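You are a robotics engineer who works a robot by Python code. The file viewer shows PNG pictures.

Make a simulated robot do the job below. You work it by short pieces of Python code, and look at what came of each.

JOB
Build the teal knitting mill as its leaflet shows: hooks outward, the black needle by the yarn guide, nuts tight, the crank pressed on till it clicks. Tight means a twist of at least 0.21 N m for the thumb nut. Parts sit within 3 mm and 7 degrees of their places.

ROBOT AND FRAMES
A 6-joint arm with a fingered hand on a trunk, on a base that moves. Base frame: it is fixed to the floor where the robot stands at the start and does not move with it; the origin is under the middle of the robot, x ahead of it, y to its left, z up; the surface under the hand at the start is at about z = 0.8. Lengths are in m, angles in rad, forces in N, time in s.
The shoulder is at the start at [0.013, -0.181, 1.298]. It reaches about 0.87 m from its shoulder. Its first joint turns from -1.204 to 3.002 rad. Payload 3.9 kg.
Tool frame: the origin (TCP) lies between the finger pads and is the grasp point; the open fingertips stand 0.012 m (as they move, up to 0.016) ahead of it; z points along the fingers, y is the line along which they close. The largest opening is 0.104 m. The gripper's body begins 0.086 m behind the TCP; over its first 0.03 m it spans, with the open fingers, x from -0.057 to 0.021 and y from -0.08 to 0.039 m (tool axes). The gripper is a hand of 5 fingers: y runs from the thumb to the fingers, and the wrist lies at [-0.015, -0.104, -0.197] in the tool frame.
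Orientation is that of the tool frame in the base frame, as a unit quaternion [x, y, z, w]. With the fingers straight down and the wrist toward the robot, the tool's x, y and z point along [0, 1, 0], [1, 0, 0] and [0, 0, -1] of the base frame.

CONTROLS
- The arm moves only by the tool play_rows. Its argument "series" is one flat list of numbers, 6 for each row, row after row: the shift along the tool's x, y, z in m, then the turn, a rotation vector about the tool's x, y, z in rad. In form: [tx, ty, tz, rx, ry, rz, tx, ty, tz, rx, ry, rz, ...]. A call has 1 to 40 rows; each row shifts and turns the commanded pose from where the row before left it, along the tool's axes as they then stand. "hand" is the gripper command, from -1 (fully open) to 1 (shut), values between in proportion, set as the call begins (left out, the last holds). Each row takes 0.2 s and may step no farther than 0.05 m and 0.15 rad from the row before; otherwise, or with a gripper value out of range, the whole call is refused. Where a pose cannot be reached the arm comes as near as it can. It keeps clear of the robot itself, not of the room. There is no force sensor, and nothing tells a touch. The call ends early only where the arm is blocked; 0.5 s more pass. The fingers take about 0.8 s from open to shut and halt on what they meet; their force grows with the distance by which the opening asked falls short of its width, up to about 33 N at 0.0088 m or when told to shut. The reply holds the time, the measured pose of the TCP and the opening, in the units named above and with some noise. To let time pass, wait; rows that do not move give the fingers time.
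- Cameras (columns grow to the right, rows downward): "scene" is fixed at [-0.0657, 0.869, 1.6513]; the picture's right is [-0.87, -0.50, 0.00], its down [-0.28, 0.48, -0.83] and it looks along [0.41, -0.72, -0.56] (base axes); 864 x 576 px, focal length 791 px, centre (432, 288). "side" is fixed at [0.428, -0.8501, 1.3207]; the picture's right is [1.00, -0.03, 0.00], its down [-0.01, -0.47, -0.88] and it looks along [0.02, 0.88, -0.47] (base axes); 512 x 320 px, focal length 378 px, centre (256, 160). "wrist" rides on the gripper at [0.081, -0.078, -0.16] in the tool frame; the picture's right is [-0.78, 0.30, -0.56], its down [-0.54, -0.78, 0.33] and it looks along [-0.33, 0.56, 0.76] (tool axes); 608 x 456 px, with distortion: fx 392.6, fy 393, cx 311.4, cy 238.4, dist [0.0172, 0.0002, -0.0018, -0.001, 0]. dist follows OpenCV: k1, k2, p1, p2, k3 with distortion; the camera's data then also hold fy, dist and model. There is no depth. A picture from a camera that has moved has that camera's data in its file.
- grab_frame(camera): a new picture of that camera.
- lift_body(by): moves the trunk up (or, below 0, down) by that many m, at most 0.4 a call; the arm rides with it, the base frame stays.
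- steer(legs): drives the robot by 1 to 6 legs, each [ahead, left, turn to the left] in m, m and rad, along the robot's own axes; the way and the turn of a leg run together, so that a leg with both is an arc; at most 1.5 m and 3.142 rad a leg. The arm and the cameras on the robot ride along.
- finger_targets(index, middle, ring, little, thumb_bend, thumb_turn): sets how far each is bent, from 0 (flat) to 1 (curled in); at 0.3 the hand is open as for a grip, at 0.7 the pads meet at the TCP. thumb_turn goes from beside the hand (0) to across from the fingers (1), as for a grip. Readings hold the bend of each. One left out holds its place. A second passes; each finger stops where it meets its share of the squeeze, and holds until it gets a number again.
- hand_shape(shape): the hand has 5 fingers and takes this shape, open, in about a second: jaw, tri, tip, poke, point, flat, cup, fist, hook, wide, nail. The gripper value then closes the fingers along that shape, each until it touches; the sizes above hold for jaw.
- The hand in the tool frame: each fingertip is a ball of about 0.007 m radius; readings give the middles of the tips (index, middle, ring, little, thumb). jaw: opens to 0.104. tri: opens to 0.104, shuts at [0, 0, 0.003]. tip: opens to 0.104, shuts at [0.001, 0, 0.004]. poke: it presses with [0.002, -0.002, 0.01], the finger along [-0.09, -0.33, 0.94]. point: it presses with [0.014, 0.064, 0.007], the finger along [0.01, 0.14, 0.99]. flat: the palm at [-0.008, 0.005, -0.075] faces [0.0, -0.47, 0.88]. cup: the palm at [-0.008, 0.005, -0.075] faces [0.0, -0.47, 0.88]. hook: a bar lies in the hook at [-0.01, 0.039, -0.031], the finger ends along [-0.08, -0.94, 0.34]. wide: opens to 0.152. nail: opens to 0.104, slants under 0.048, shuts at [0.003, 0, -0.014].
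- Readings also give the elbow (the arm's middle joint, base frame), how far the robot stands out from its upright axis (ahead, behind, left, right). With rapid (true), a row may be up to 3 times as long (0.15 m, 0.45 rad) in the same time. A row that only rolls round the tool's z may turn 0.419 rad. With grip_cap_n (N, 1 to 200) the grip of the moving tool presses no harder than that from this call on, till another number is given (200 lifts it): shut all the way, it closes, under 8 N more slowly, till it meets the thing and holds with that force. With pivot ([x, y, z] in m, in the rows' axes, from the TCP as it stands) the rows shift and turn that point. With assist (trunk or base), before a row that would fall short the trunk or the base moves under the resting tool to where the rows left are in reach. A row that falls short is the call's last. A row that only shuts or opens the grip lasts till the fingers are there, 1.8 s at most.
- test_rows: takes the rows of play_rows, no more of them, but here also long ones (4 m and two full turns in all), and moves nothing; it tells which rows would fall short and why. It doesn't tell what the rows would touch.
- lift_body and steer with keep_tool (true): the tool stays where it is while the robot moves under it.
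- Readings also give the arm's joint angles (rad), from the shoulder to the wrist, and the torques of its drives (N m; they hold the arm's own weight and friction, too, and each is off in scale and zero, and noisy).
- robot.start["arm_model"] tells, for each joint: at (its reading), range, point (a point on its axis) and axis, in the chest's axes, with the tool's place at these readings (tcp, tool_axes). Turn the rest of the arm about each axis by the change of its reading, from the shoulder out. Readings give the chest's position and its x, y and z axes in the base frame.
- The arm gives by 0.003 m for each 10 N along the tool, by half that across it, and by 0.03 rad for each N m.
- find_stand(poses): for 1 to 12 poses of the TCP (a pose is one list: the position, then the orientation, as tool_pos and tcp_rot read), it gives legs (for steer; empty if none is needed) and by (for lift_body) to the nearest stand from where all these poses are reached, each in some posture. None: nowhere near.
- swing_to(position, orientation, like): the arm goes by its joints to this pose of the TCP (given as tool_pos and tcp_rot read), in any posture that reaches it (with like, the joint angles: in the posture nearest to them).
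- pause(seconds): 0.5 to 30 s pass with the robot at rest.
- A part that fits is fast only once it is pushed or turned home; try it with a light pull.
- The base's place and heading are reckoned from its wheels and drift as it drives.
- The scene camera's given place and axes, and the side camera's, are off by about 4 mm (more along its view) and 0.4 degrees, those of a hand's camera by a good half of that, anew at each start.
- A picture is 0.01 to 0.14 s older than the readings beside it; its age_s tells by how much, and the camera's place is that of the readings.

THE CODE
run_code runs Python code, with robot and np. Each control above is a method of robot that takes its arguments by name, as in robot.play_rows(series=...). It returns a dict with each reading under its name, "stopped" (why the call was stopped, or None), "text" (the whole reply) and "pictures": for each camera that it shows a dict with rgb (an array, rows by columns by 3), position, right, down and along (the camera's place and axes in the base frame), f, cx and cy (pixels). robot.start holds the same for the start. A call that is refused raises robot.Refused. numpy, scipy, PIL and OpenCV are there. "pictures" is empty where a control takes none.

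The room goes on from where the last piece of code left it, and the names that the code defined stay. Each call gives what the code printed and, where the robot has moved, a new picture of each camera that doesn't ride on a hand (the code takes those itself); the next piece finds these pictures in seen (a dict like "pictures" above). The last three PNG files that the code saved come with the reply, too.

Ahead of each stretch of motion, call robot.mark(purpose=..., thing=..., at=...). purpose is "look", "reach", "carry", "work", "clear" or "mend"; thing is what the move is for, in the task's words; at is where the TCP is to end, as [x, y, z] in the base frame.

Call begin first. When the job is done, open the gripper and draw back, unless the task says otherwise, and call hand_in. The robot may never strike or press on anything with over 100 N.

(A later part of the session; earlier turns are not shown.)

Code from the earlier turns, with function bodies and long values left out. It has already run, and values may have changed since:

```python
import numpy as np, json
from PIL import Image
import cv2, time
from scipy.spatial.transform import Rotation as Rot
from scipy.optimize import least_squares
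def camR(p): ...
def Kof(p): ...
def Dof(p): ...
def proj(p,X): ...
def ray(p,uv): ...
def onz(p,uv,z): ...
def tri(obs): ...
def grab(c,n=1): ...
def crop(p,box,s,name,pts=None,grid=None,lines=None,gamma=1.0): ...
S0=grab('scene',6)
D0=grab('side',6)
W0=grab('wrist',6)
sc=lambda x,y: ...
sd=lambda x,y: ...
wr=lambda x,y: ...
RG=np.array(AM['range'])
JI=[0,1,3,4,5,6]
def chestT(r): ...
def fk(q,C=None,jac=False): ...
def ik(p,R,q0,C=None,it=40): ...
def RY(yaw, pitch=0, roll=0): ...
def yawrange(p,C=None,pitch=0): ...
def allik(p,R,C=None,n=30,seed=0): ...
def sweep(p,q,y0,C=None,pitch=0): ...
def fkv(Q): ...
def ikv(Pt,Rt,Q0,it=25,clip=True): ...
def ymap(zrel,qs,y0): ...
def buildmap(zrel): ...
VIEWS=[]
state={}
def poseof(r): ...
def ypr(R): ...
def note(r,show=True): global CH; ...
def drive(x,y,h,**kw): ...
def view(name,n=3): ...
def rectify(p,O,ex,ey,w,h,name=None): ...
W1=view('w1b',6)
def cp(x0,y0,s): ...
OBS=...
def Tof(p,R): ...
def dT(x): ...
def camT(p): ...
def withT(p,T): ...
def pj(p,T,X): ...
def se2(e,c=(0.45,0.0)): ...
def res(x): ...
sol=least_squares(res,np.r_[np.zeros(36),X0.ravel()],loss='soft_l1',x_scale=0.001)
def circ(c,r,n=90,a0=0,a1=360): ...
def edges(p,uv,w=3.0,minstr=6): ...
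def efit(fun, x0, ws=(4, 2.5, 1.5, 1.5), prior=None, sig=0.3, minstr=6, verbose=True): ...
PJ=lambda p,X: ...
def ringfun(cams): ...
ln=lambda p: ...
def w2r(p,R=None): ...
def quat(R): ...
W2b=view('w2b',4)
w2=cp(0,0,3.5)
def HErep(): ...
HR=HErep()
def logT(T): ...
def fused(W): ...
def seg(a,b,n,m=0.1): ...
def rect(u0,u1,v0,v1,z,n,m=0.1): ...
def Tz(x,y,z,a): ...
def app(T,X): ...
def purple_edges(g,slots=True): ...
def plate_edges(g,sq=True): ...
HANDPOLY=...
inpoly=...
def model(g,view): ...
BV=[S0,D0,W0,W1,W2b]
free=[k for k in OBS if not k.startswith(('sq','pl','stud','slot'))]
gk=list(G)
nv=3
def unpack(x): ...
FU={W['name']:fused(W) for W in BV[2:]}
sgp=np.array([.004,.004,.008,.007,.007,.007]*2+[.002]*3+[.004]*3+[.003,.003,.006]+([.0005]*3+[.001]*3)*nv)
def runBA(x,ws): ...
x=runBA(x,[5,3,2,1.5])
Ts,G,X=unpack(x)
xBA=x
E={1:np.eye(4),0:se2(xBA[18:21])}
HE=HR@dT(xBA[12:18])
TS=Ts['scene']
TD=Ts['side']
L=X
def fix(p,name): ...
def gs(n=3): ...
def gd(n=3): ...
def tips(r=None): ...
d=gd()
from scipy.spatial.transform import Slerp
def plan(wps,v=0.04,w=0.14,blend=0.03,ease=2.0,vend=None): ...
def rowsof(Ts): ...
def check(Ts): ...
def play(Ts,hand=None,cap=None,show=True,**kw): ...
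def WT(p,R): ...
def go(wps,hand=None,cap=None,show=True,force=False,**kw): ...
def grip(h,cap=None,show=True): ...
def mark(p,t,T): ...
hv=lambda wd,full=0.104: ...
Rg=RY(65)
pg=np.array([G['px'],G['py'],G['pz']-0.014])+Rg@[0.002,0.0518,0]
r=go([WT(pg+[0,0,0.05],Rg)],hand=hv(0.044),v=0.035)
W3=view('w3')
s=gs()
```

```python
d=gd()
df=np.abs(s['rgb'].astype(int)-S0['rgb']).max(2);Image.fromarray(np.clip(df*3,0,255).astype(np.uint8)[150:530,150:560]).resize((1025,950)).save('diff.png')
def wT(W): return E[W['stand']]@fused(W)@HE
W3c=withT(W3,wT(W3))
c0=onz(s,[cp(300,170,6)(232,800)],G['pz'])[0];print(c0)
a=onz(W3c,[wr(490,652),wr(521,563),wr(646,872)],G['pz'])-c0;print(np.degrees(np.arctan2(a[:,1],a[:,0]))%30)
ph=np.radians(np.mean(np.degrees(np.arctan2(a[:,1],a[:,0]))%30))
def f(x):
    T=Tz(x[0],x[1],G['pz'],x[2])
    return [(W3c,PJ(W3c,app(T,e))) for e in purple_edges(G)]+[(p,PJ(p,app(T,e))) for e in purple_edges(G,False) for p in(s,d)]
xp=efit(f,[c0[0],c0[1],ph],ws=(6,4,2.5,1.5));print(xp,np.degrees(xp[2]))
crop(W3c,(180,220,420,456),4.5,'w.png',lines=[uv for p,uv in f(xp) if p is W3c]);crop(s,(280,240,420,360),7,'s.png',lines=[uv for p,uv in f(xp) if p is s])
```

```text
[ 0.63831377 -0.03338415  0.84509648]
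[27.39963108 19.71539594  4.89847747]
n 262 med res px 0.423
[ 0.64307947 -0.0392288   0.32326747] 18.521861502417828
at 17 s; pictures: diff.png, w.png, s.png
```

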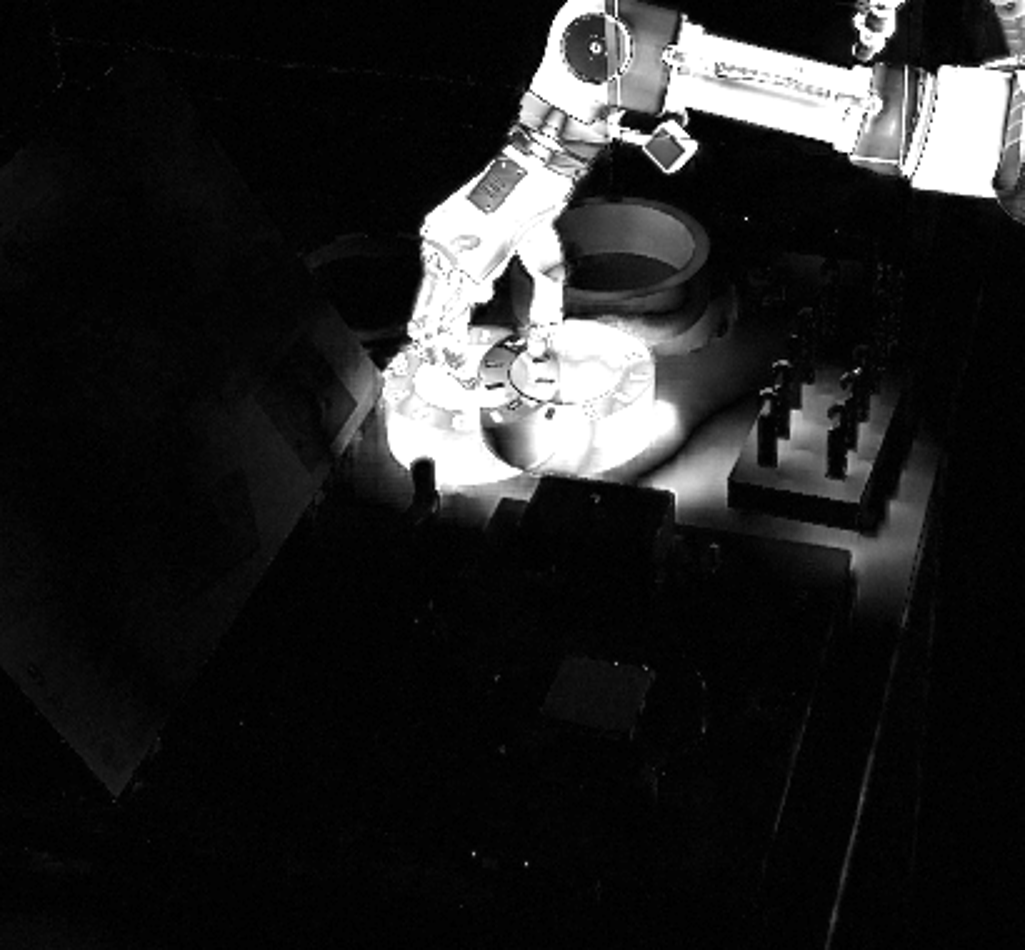

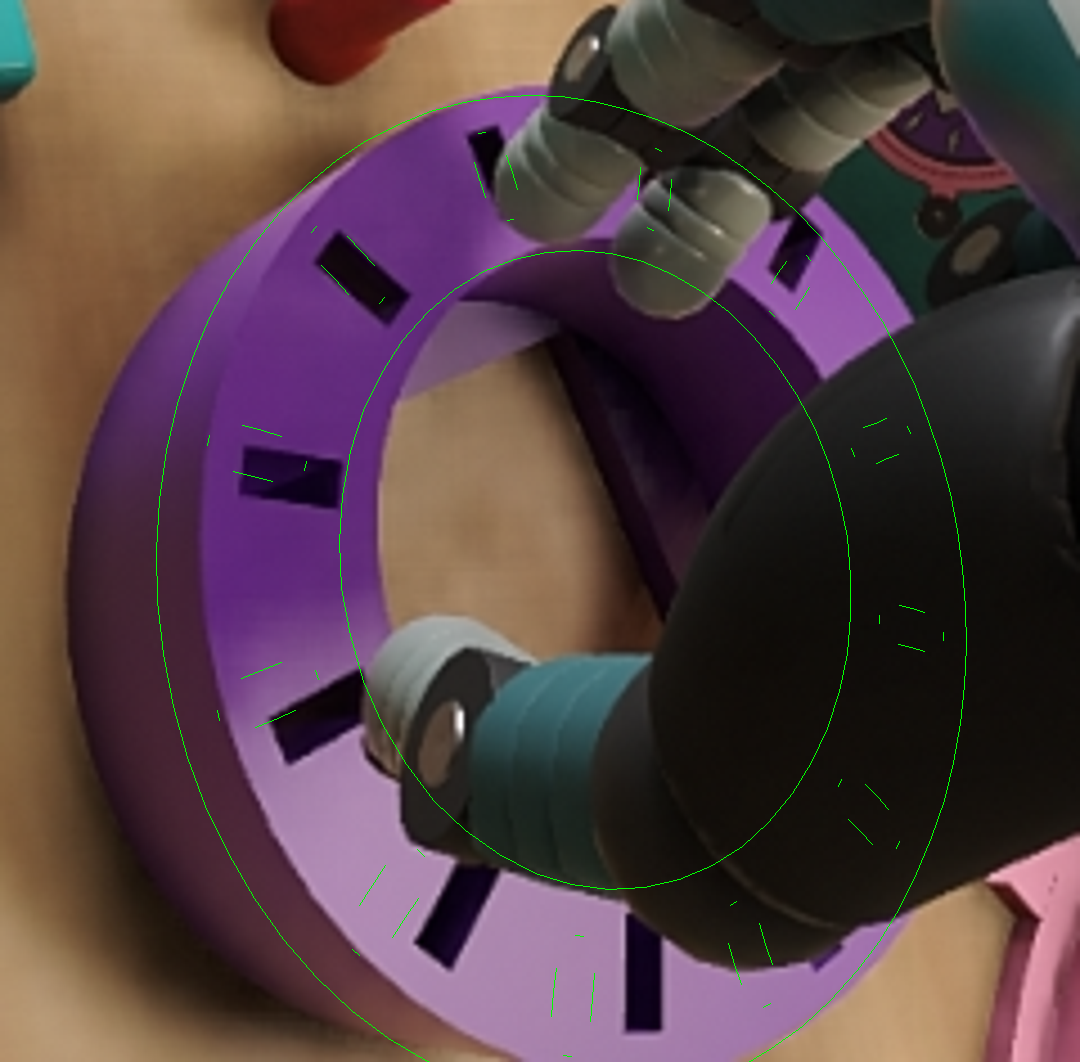

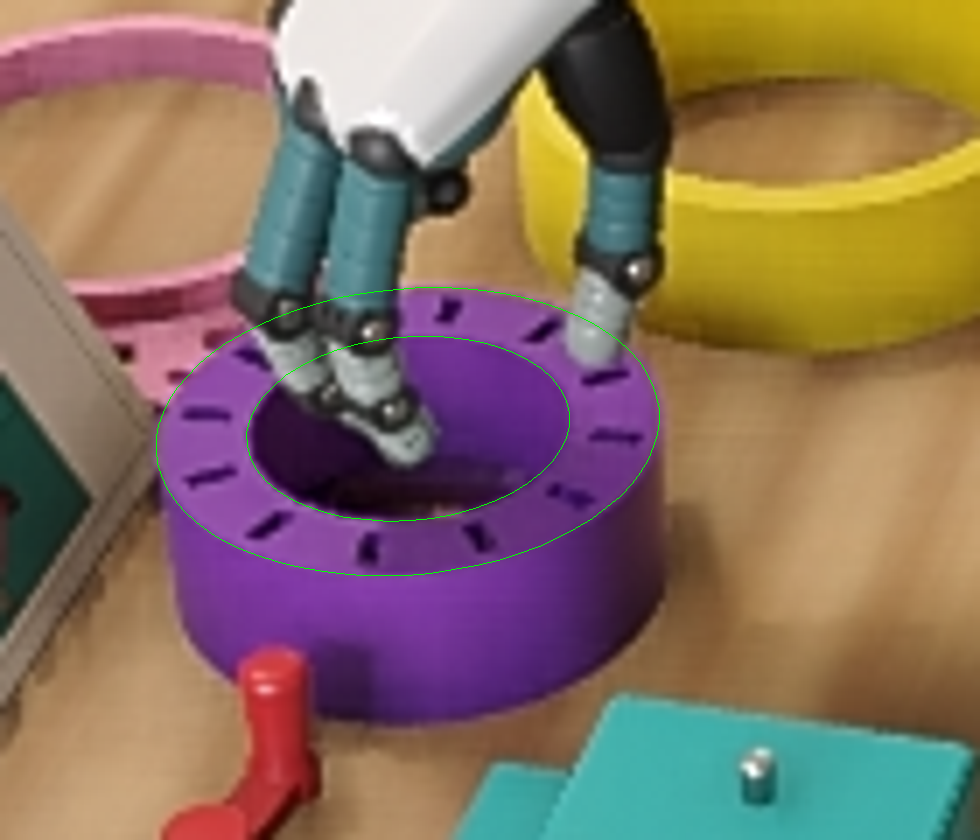

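```python
W3b=view('w3b');s2_=gs();d2=gd();W3c=withT(W3b,wT(W3b))
print(np.abs(W3b['rgb'].astype(int)-W3['rgb']).mean(),np.abs(s2_['rgb'].astype(int)-s['rgb']).mean())
print((logT(np.linalg.inv(Tof(*poseof(W3b['r'])))@camT(W3b)@np.linalg.inv(HR))*1000).round(1))
s=s2_;d=d2
crop(W3c,(0,0,420,456),3,'w.png',lines=[uv for p,uv in f(xp) if p is W3c]+[PJ(W3c,e) for e in plate_edges(G)],pts=PJ(W3c,[L['shaft'],L['knob'],L['hub']]))
crop(d,(280,130,400,230),8,'d.png',lines=[uv for p,uv in f(xp) if p is d])
crop(s,(280,240,420,360),7,'s.png',lines=[uv for p,uv in f(xp) if p is s])
```

```text
3.9095995883348724 0.48643127357681754
[ 0.9  1.7 -0.2 -1.1  2.2  1.7]
at 17 s; pictures: w.png, d.png, s.png
```

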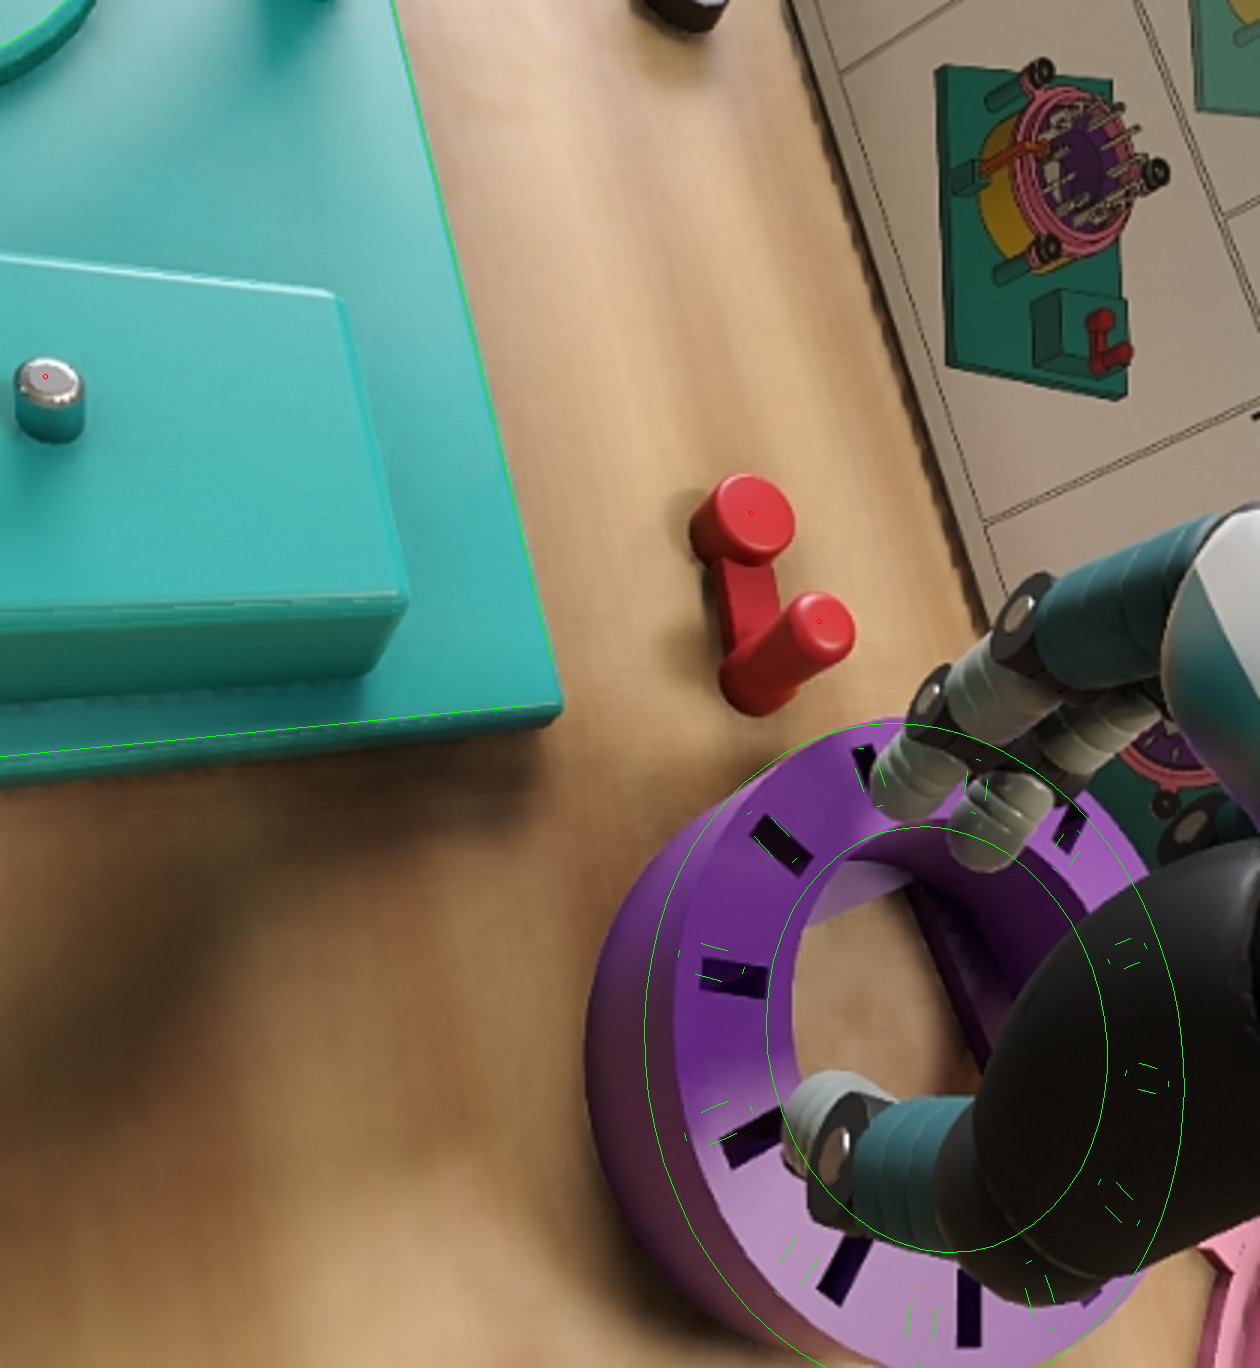

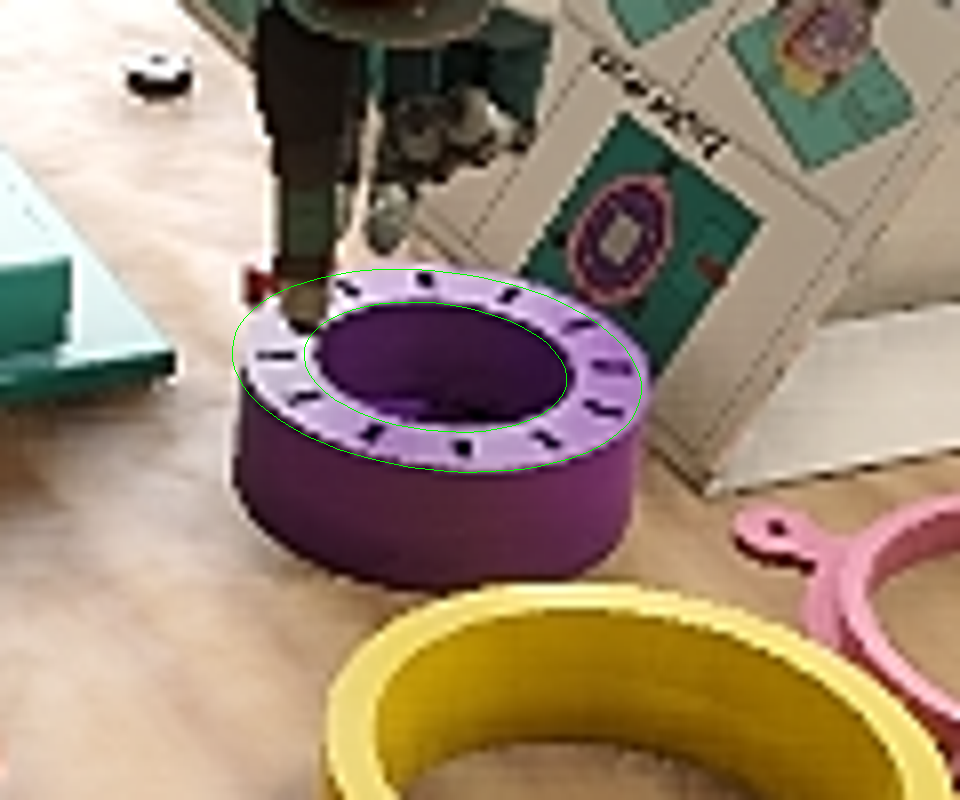

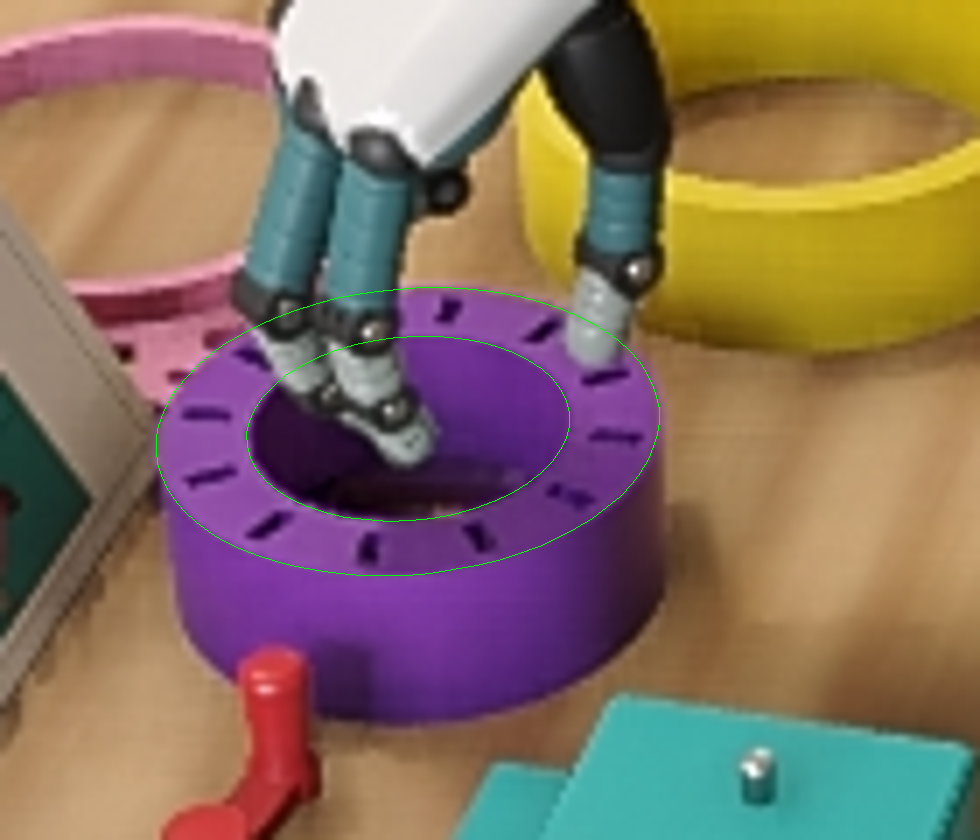

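```python
def pose6(T0_,x): return Tof(T0_[:3,3]+x[:3],cv2.Rodrigues(np.array(x[3:6],float))[0]@T0_[:3,:3])
def descT(T):
    a=Rot.from_matrix(T[:3,:3]).as_euler('ZYX',degrees=True)
    return '%s yaw %.2f  zaxis tilt(x,y) deg %s'%(T[:3,3].round(4),a[0],np.degrees(T[:2,2]).round(2))
def fitobj(T,views,edgefun,ws=(5,3,2,1.5),sg=(.01,.01,.01,.1,.1,.1),verbose=True):
    f=lambda x:[(p,PJ(p,app(pose6(T,x),e))) for p in views for e in edgefun(p)]
    x=efit(f,np.zeros(6),ws=ws,prior=lambda x:x/np.array(sg),verbose=verbose);return pose6(T,x)
pe=lambda p:purple_edges(G,p['name'][0]=='w')
Tp=Tz(xp[0]+0.003,xp[1],G['pz']+0.003,np.radians(21))
Tp=fitobj(Tp,[W3c,s,d],pe,ws=(8,6,4,3,2,1.5));print(descT(Tp))
r=note(robot.pause(seconds=1.0))
W3b=view('w3c');s=gs();d=gd();W3c=withT(W3b,wT(W3b))
Tp=fitobj(Tp,[W3c,s,d],pe,ws=(8,6,4,3,2,1.5));print(descT(Tp))
crop(W3c,(180,220,420,456),4.5,'w.png',lines=[PJ(W3c,app(Tp,e)) for e in pe(W3c)])
crop(s,(280,240,420,360),7,'s.png',lines=[PJ(s,app(Tp,e)) for e in pe(s)])
```

```text
n 315 med res px 0.254
[ 0.6478 -0.037   0.8459] yaw 24.02  zaxis tilt(x,y) deg [-0.18  0.04]
t 18.4 stop None p [ 0.6104 -0.0316  0.8814] ypr [ 6.482e+01  1.100e-01 -2.000e-02] w 0.0417 q [0.386, 0.663, 0.0, 1.368, 1.054, -1.302, -0.75]
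n 355 med res px 0.199
[ 0.6499 -0.0355  0.8455] yaw 23.97  zaxis tilt(x,y) deg [-0.35  0.09]
at 18 s; pictures: scene, side, w.png, s.png
```

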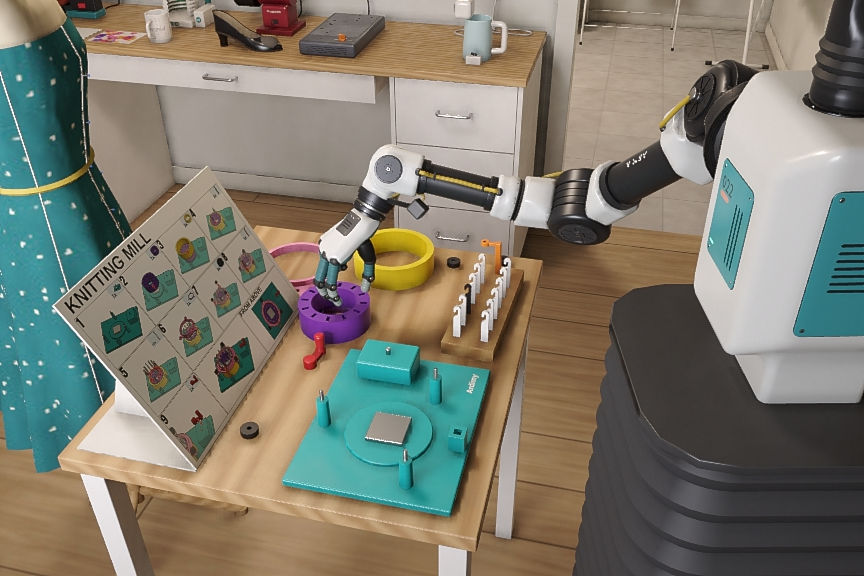

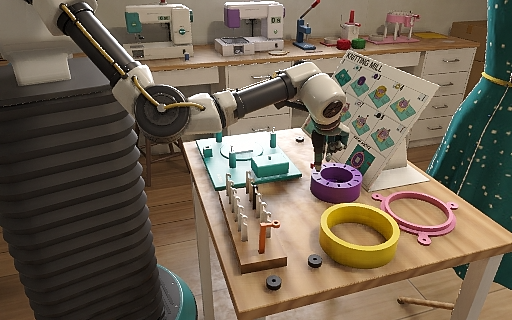

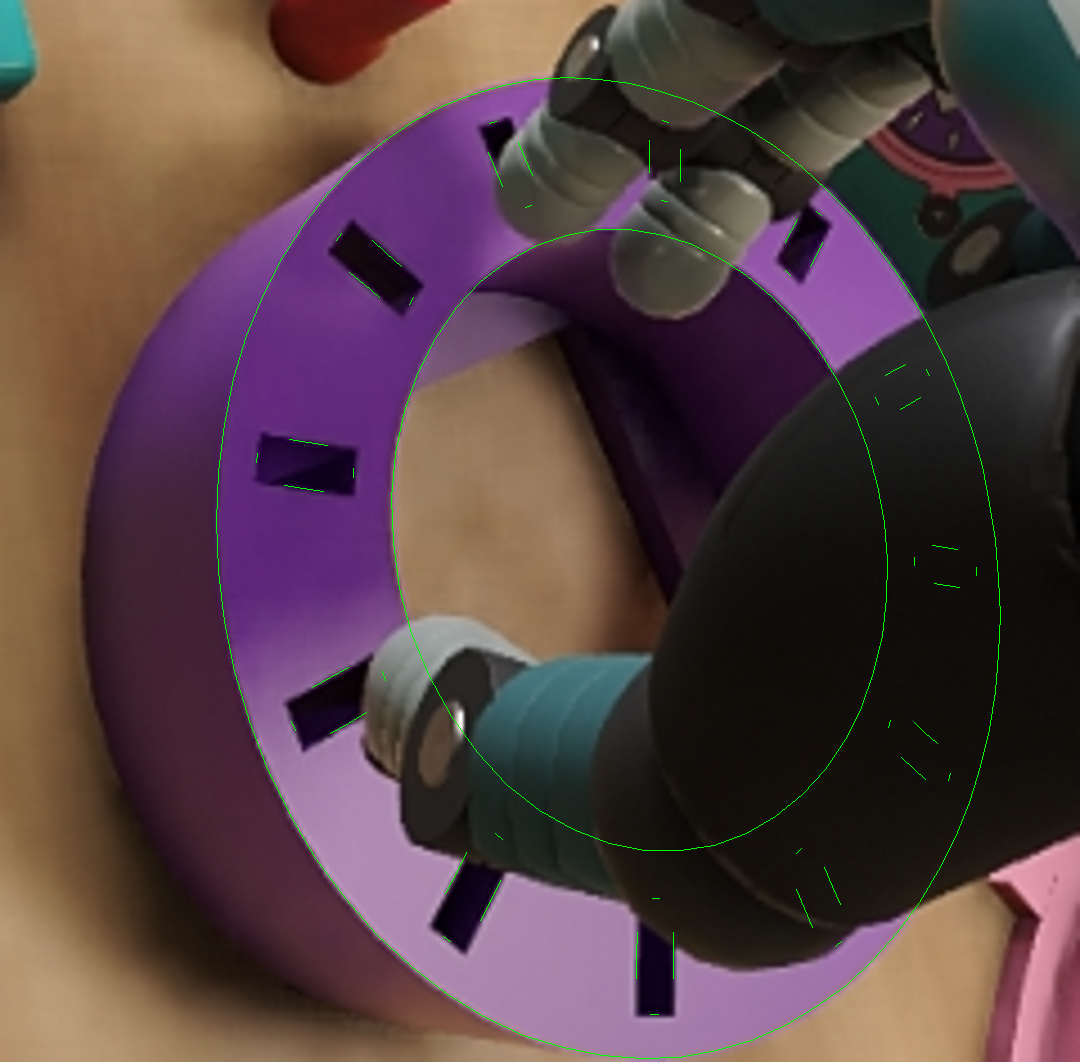

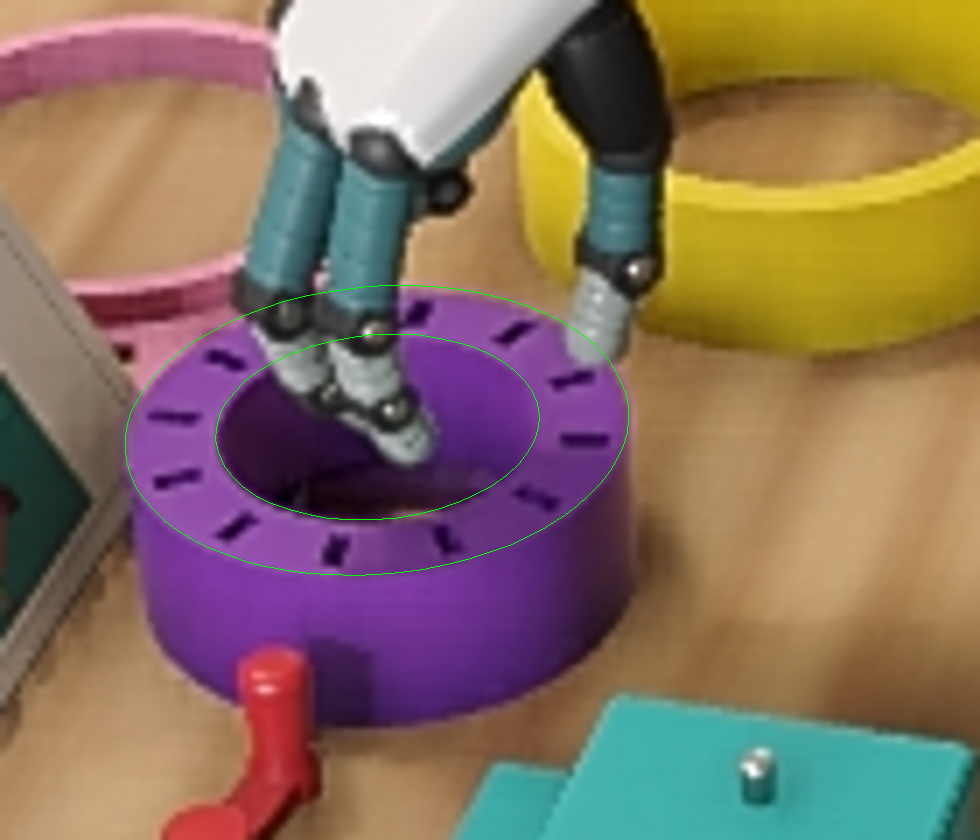

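```python
yw=52;Rg=RY(yw,-8);cdir=np.array([np.cos(np.radians(yw)),np.sin(np.radians(yw)),0])
pg=np.array([Tp[0,3],Tp[1,3],G['pz']-0.013])-0.0515*cdir
mark('reach','purple needle cylinder',pg)
Ts_=plan([WT(pg+[0,0,0.04],Rg),WT(pg,Rg)],v=[0.025,0.018],ease=1.5);print(check(Ts_),len(Ts_))
r=play(Ts_+[Ts_[-1]])
W4=view('w4');s=gs();d=gd();W4c=withT(W4,wT(W4))
Tp2=fitobj(Tp,[W4c,s,d],pe);print(descT(Tp2))
crop(W4c,(120,100,460,456),3,'w.png',lines=[PJ(W4c,app(Tp2,e)) for e in pe(W4c)],pts=PJ(W4c,tips()))
```

```text
(np.float64(0.0), np.float64(0.76), np.float64(0.14), array([ 0.23,  0.74,  0.  ,  1.28,  1.22, -0.94, -0.75])) 6
t 20.1 stop None p [ 0.6196 -0.0755  0.8307] ypr [ 5.186e+01 -8.010e+00 -2.000e-02] w 0.0417 q [0.223, 0.738, 0.0, 1.295, 1.206, -0.939, -0.733]
  err(tool axes) mm [-0.7  1.1  1.6] deg [-0.01 -0.04  0.14]
n 354 med res px 0.152
[ 0.6495 -0.0348  0.8455] yaw 23.96  zaxis tilt(x,y) deg [-0.19 -0.11]
at 20 s; pictures: scene, side, w.png
```

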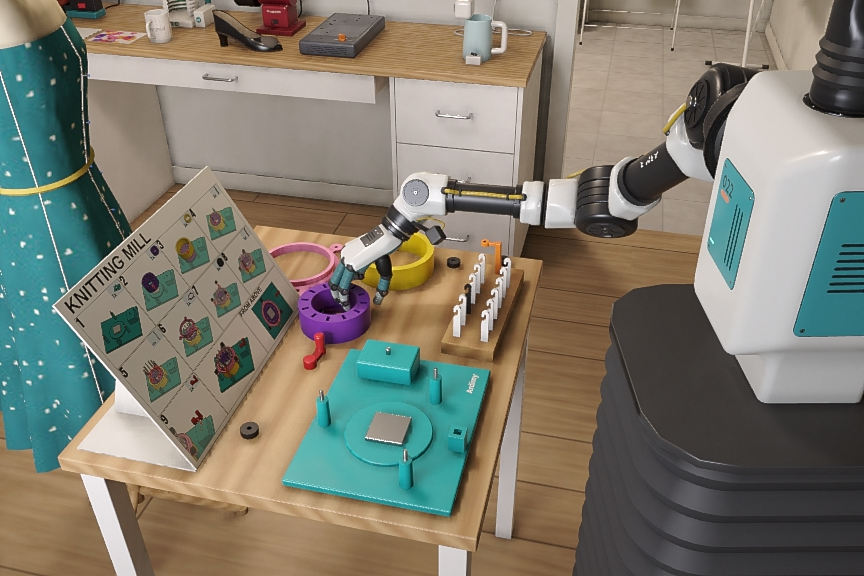

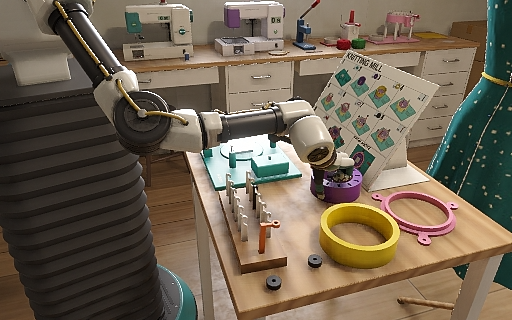

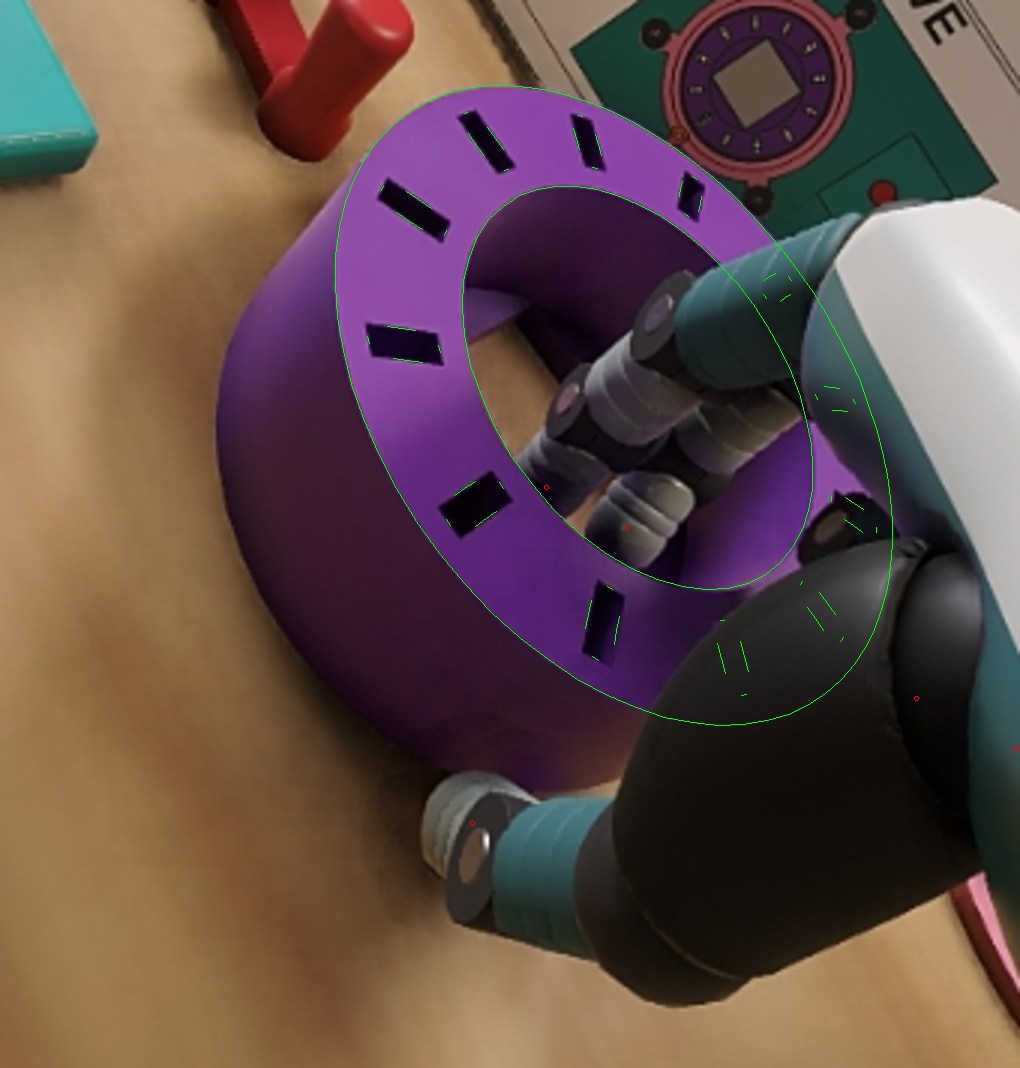

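```python
mark('reach','purple needle cylinder',pg)
r=grip(1.0)
mark('carry','purple needle cylinder',pg+[0,0,0.06])
r=go([WT(pg+[-0.004,0,0.06],Rg)],v=0.02);print(r['fingertips'],r['joint torques'])
Tin=np.linalg.inv(fused(W4))@Tp2
W5=view('w5');s=gs();d=gd();W5c=withT(W5,wT(W5))
T5=fitobj(fused(W5)@Tin,[W5c,s],pe,ws=(12,8,6,4,3,2,1.5));print(descT(fused(W5)@Tin));print(descT(T5))
crop(W5c,(120,100,460,456),3,'w.png',lines=[PJ(W5c,app(T5,e)) for e in pe(W5c)],pts=PJ(W5c,tips()))
crop(s,(280,190,420,350),6,'s.png',lines=[PJ(s,app(T5,e)) for e in pe(s)])
```

```text
t 22.7 stop None p [ 0.6194 -0.0775  0.8315] ypr [51.85 -7.72  0.12] w 0.0134 q [0.223, 0.74, 0.0, 1.297, 1.204, -0.942, -0.728]
  err(tool axes) mm [-1.8 -0.4  0.5] deg [0.28 0.1  0.15]
  bend [0.63, 0.67, 1.0, 1.0, 0.62, 1.0] tips [[0.0061, 0.0143, 0.0042], [-0.0146, 0.0119, 0.0032], [-0.0245, -0.0058, -0.0653], [-0.0369, -0.0063, -0.0703], [0.0031, -0.0172, 0.0037]]
t 24.3 stop None p [ 0.6147 -0.0753  0.8927] ypr [ 5.186e+01 -8.120e+00  2.000e-02] w 0.0114 q [0.161, 0.86, 0.0, 1.494, 1.229, -0.97, -0.545]
  err(tool axes) mm [ 0.1  1.  -0.5] deg [-0.12 -0.    0.14]
[[0.0086, 0.0129, 0.0043], [-0.0036, 0.0165, 0.0037], [-0.0253, -0.0046, -0.0664], [-0.0368, -0.0046, -0.0699], [-0.0055, -0.0168, 0.0023]] [12.6, 13.68, -0.42, 4.84, -0.27, 0.98, 0.1]
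n 130 med res px 0.548
[ 0.6452 -0.0349  0.9075] yaw 23.96  zaxis tilt(x,y) deg [-0.24 -0.23]
[ 0.6495 -0.0347  0.9042] yaw 24.66  zaxis tilt(x,y) deg [-1.8   2.81]
at 24 s; pictures: scene, side, w.png, s.png
```

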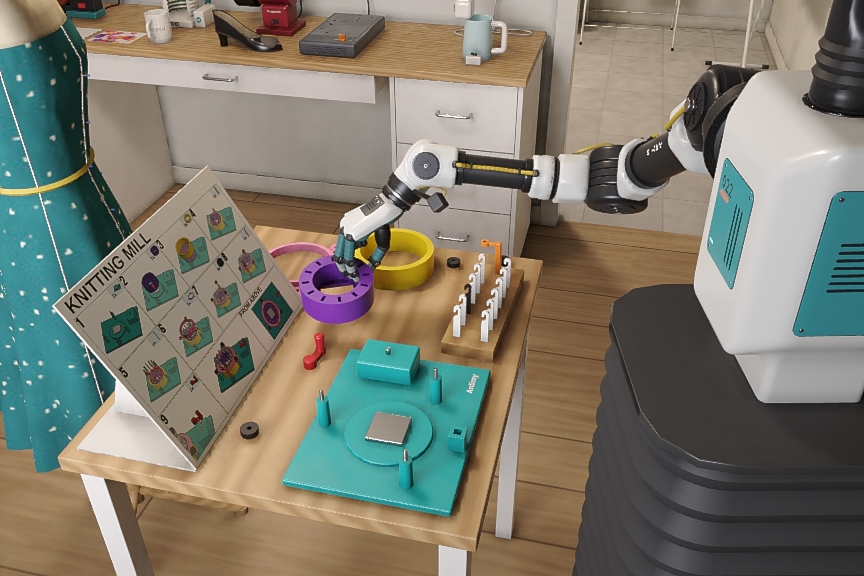

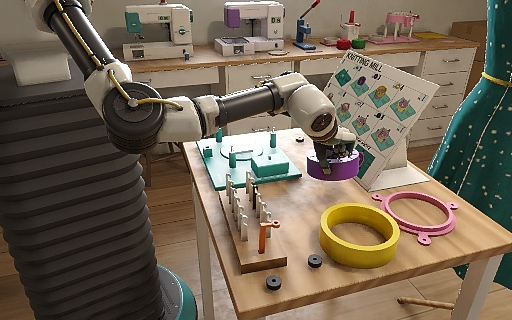

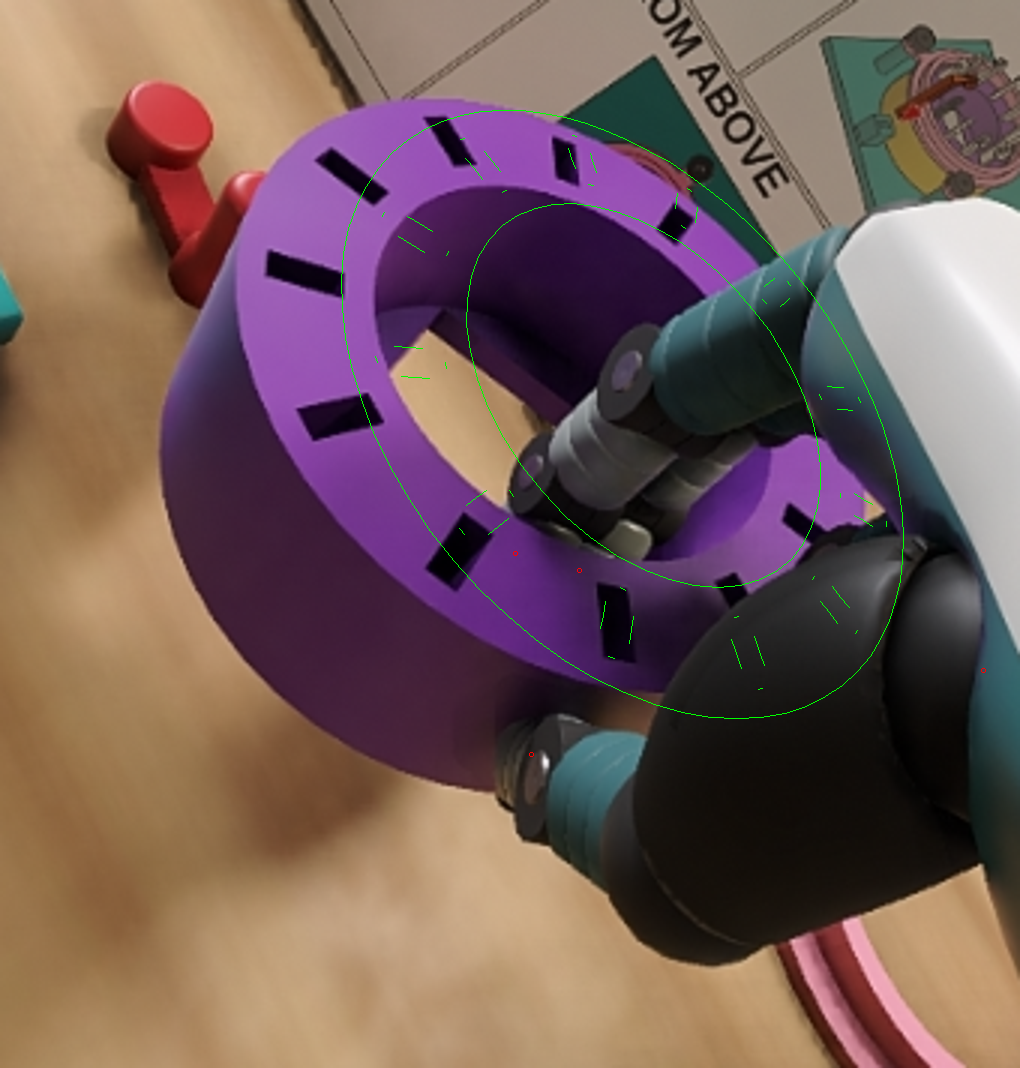

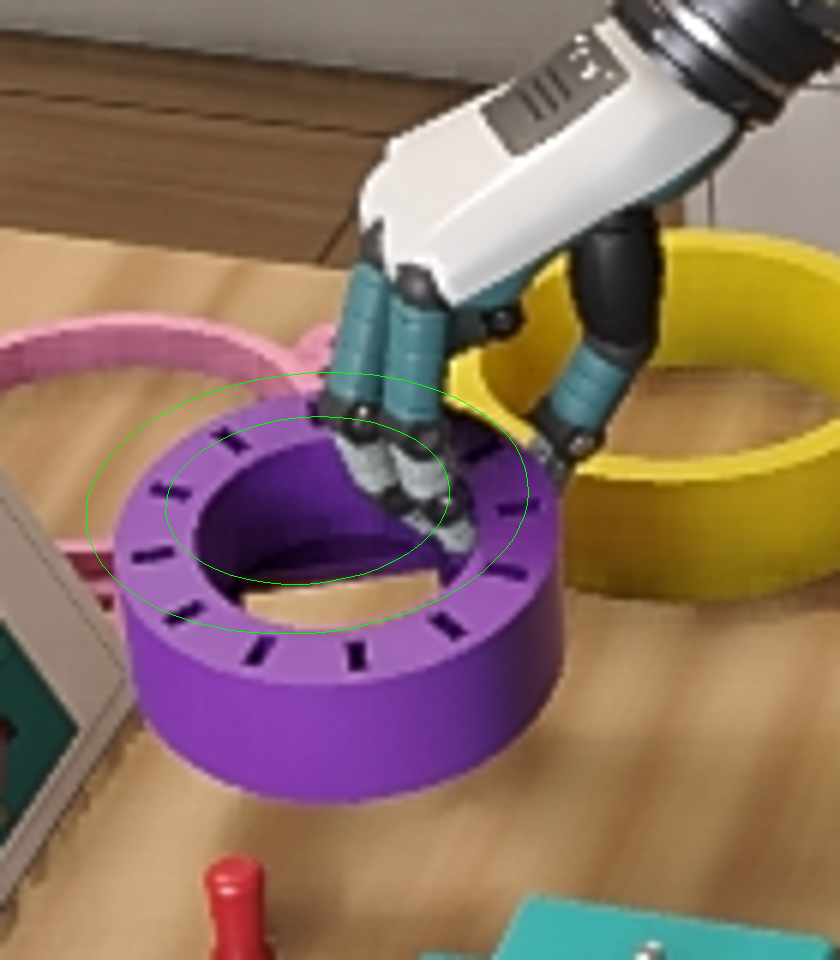

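```python
SL=np.array([[0.0521*np.cos(np.radians(30*k)),0.0521*np.sin(np.radians(30*k)),0] for k in range(12)])
c3=cp(120,100,3)
old=PJ(W4c,app(Tp2,SL));bef=[(603,622),(476,504),(404,344),(413,210),(486,141),(588,141),(691,196)];aft=[(616,622),(458,550),(340,416),(305,272),(352,176),(449,140),(565,160)]
idx=[int(np.argmin(np.linalg.norm(old-c3(*b),axis=1))) for b in bef];print(idx)
Tq=fused(W5)@Tin
ss=least_squares(lambda x:(PJ(W5c,app(pose6(Tq,x),SL[idx]))-np.array([c3(*a) for a in aft])).ravel(),np.zeros(6),x_scale=0.001);T5=pose6(Tq,ss.x);print(descT(T5),ss.cost)
T5=fitobj(T5,[W5c,s],pe,ws=(4,3,2,1.5));print(descT(T5))
crop(W5c,(120,100,460,456),3,'w.png',lines=[PJ(W5c,app(T5,e)) for e in pe(W5c)],pts=PJ(W5c,tips()))
crop(s,(280,190,420,350),6,'s.png',lines=[PJ(s,app(T5,e)) for e in pe(s)])
print(app(np.linalg.inv(T5),tips()).round(4))
```

```text
[7, 6, 5, 4, 3, 2, 1]
[ 0.6347 -0.0291  0.9033] yaw 39.34  zaxis tilt(x,y) deg [-4.54  7.38] 0.33450495863317875
n 301 med res px 0.211
[ 0.6354 -0.0287  0.9025] yaw 39.49  zaxis tilt(x,y) deg [-4.65  7.13]
[[-0.0342 -0.0096 -0.0144]
 [-0.0282 -0.0208 -0.0148]
 [-0.0547 -0.058   0.0463]
 [-0.0528 -0.0698  0.0481]
 [-0.0601 -0.0291 -0.02  ]]
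at 24 s; pictures: w.png, s.png
```

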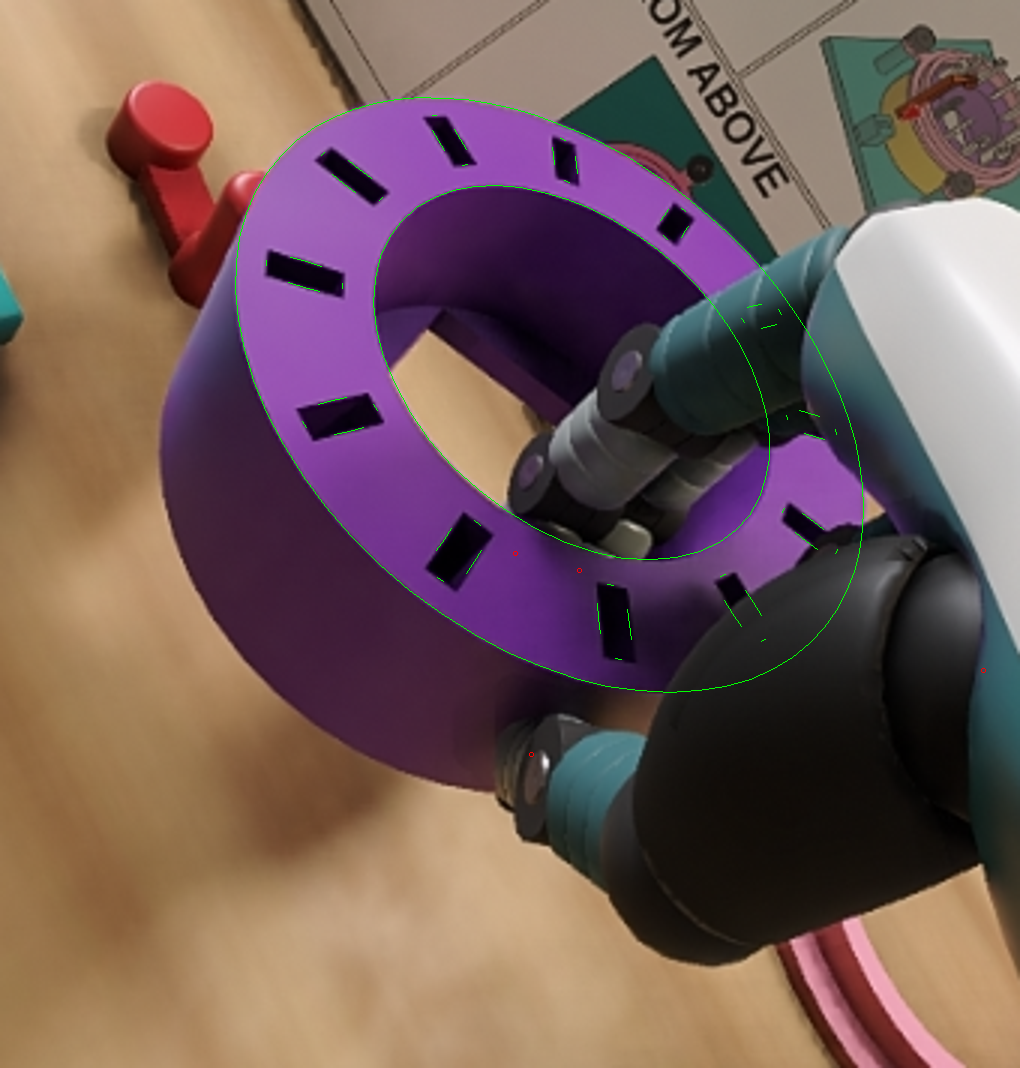

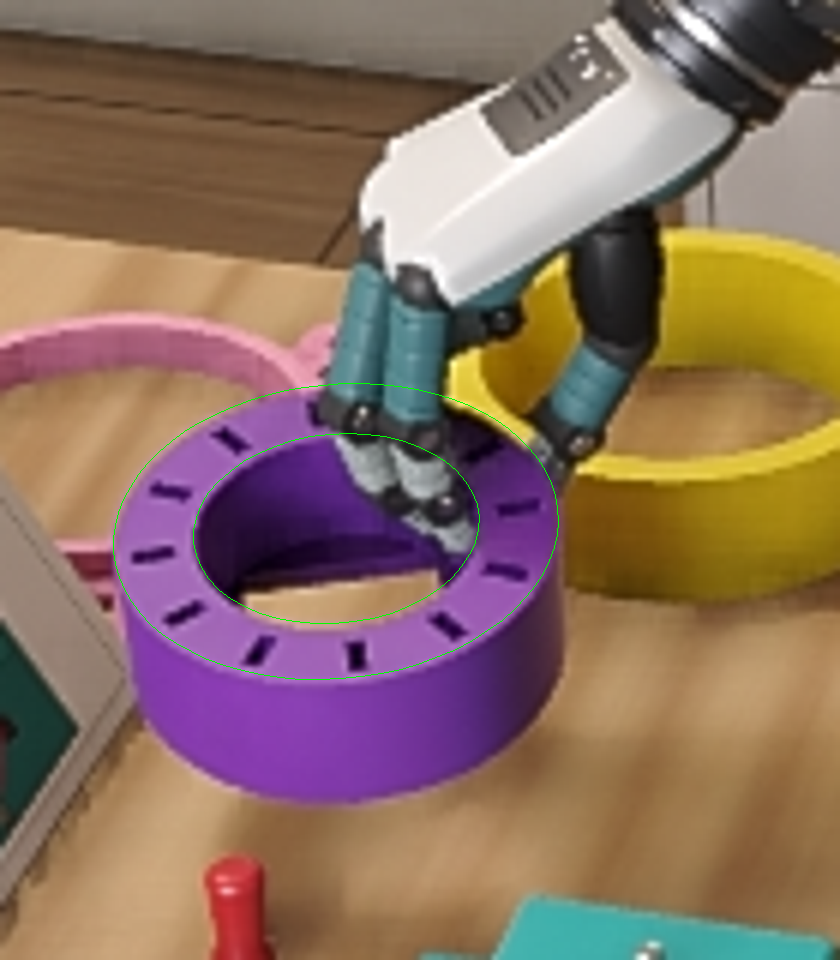

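```python
T5w=fitobj(T5,[W5c],pe,ws=(2,1.5));print(descT(T5w))
Tin=np.linalg.inv(fused(W5))@T5w
MC=np.array([G['mx'],G['my'],0]);ZPT=G['zd']+0.044
def toolfor(Tobj): return np.linalg.inv(E[state['stand']])@Tobj@np.linalg.inv(Tin)
for add in(0,90):
    a=G['mpsi']+np.radians(add)
    wps=[toolfor(Tz(0.60,0.0,0.945,a*0.3+0.7*np.radians(39))),toolfor(Tz(MC[0],MC[1],0.945,a)),toolfor(Tz(MC[0],MC[1],0.882,a))]
    Ts_=plan(wps,v=[0.035,0.04,0.025]);print(add,check(Ts_),len(Ts_),ypr(wps[-1][:3,:3]),check(Ts_+[toolfor(Tz(MC[0],MC[1],0.86,a))]))
```

```text
n 196 med res px 0.11
[ 0.6351 -0.0289  0.9029] yaw 39.44  zaxis tilt(x,y) deg [-4.56  7.26]
0 (np.float64(0.0001), np.float64(0.14), np.float64(0.27), array([-0.27, -0.23,  0.  ,  2.19, -0.03, -1.08, -0.07])) 14 [ 26.9  -10.93   8.29] (np.float64(0.0001), np.float64(0.14), np.float64(0.27), array([-0.28, -0.21,  0.  ,  2.13, -0.01, -1.  , -0.06]))
90 (np.float64(0.0), np.float64(0.09), np.float64(0.13), array([ 0.43,  0.31,  0.  ,  1.44,  1.19, -1.87, -1.25])) 14 [116.9  -10.93   8.29] (np.float64(0.0), np.float64(0.09), np.float64(0.13), array([ 0.43,  0.3 ,  0.  ,  1.37,  1.15, -1.84, -1.31]))
at 24 s; pictures: none, as the robot has not moved
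```

```python
a=G['mpsi']
wps=[toolfor(Tz(0.59,0.005,0.945,a*0.3+0.7*np.radians(39))),toolfor(Tz(MC[0],MC[1],0.945,a)),toolfor(Tz(MC[0],MC[1],0.888,a))]
mark('carry','purple needle cylinder',wps[-1])
r=go(wps,v=[0.03,0.035,0.02]);print(r['fingertips'])
W6=view('w6');s=gs();d=gd();W6c=withT(W6,wT(W6))
T6=fitobj(fused(W6)@Tin,[W6c],pe,ws=(10,8,6,4,3,2,1.5));print(descT(fused(W6)@Tin));print(descT(T6))
crop(W6c,(0,0,608,456),2.2,'w.png',lines=[PJ(W6c,app(T6,e)) for e in pe(W6c)]+[PJ(W6c,e) for e in plate_edges(G)],pts=PJ(W6c,[L[k] for k in('studA','studB','studC','shaft','socket')]))
crop(s,(300,320,480,500),6,'s.png',lines=[PJ(s,app(T6,e)) for e in pe(s)])
```

```text
t 27.7 stop None p [0.4015 0.1089 0.9311] ypr [ 29.51 -10.81   8.44] w 0.0122 q [-0.162, 0.023, 0.0, 2.325, 0.129, -1.312, 0.077]
  err(tool axes) mm [-29.   25.1 -57.7] deg [ 0.5   0.64 -2.52]
[[0.0083, 0.0119, 0.0041], [-0.0071, 0.0158, 0.0041], [-0.0253, -0.0046, -0.0664], [-0.0368, -0.0046, -0.0699], [-0.0055, -0.0168, 0.0023]]
n 195 med res px 0.095
[0.4373 0.1436 0.9451] yaw 18.61  zaxis tilt(x,y) deg [ 0.25 -0.06]
[0.4411 0.1399 0.942 ] yaw 12.69  zaxis tilt(x,y) deg [ 5.38 -3.31]
at 28 s; pictures: scene, side, w.png, s.png
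```

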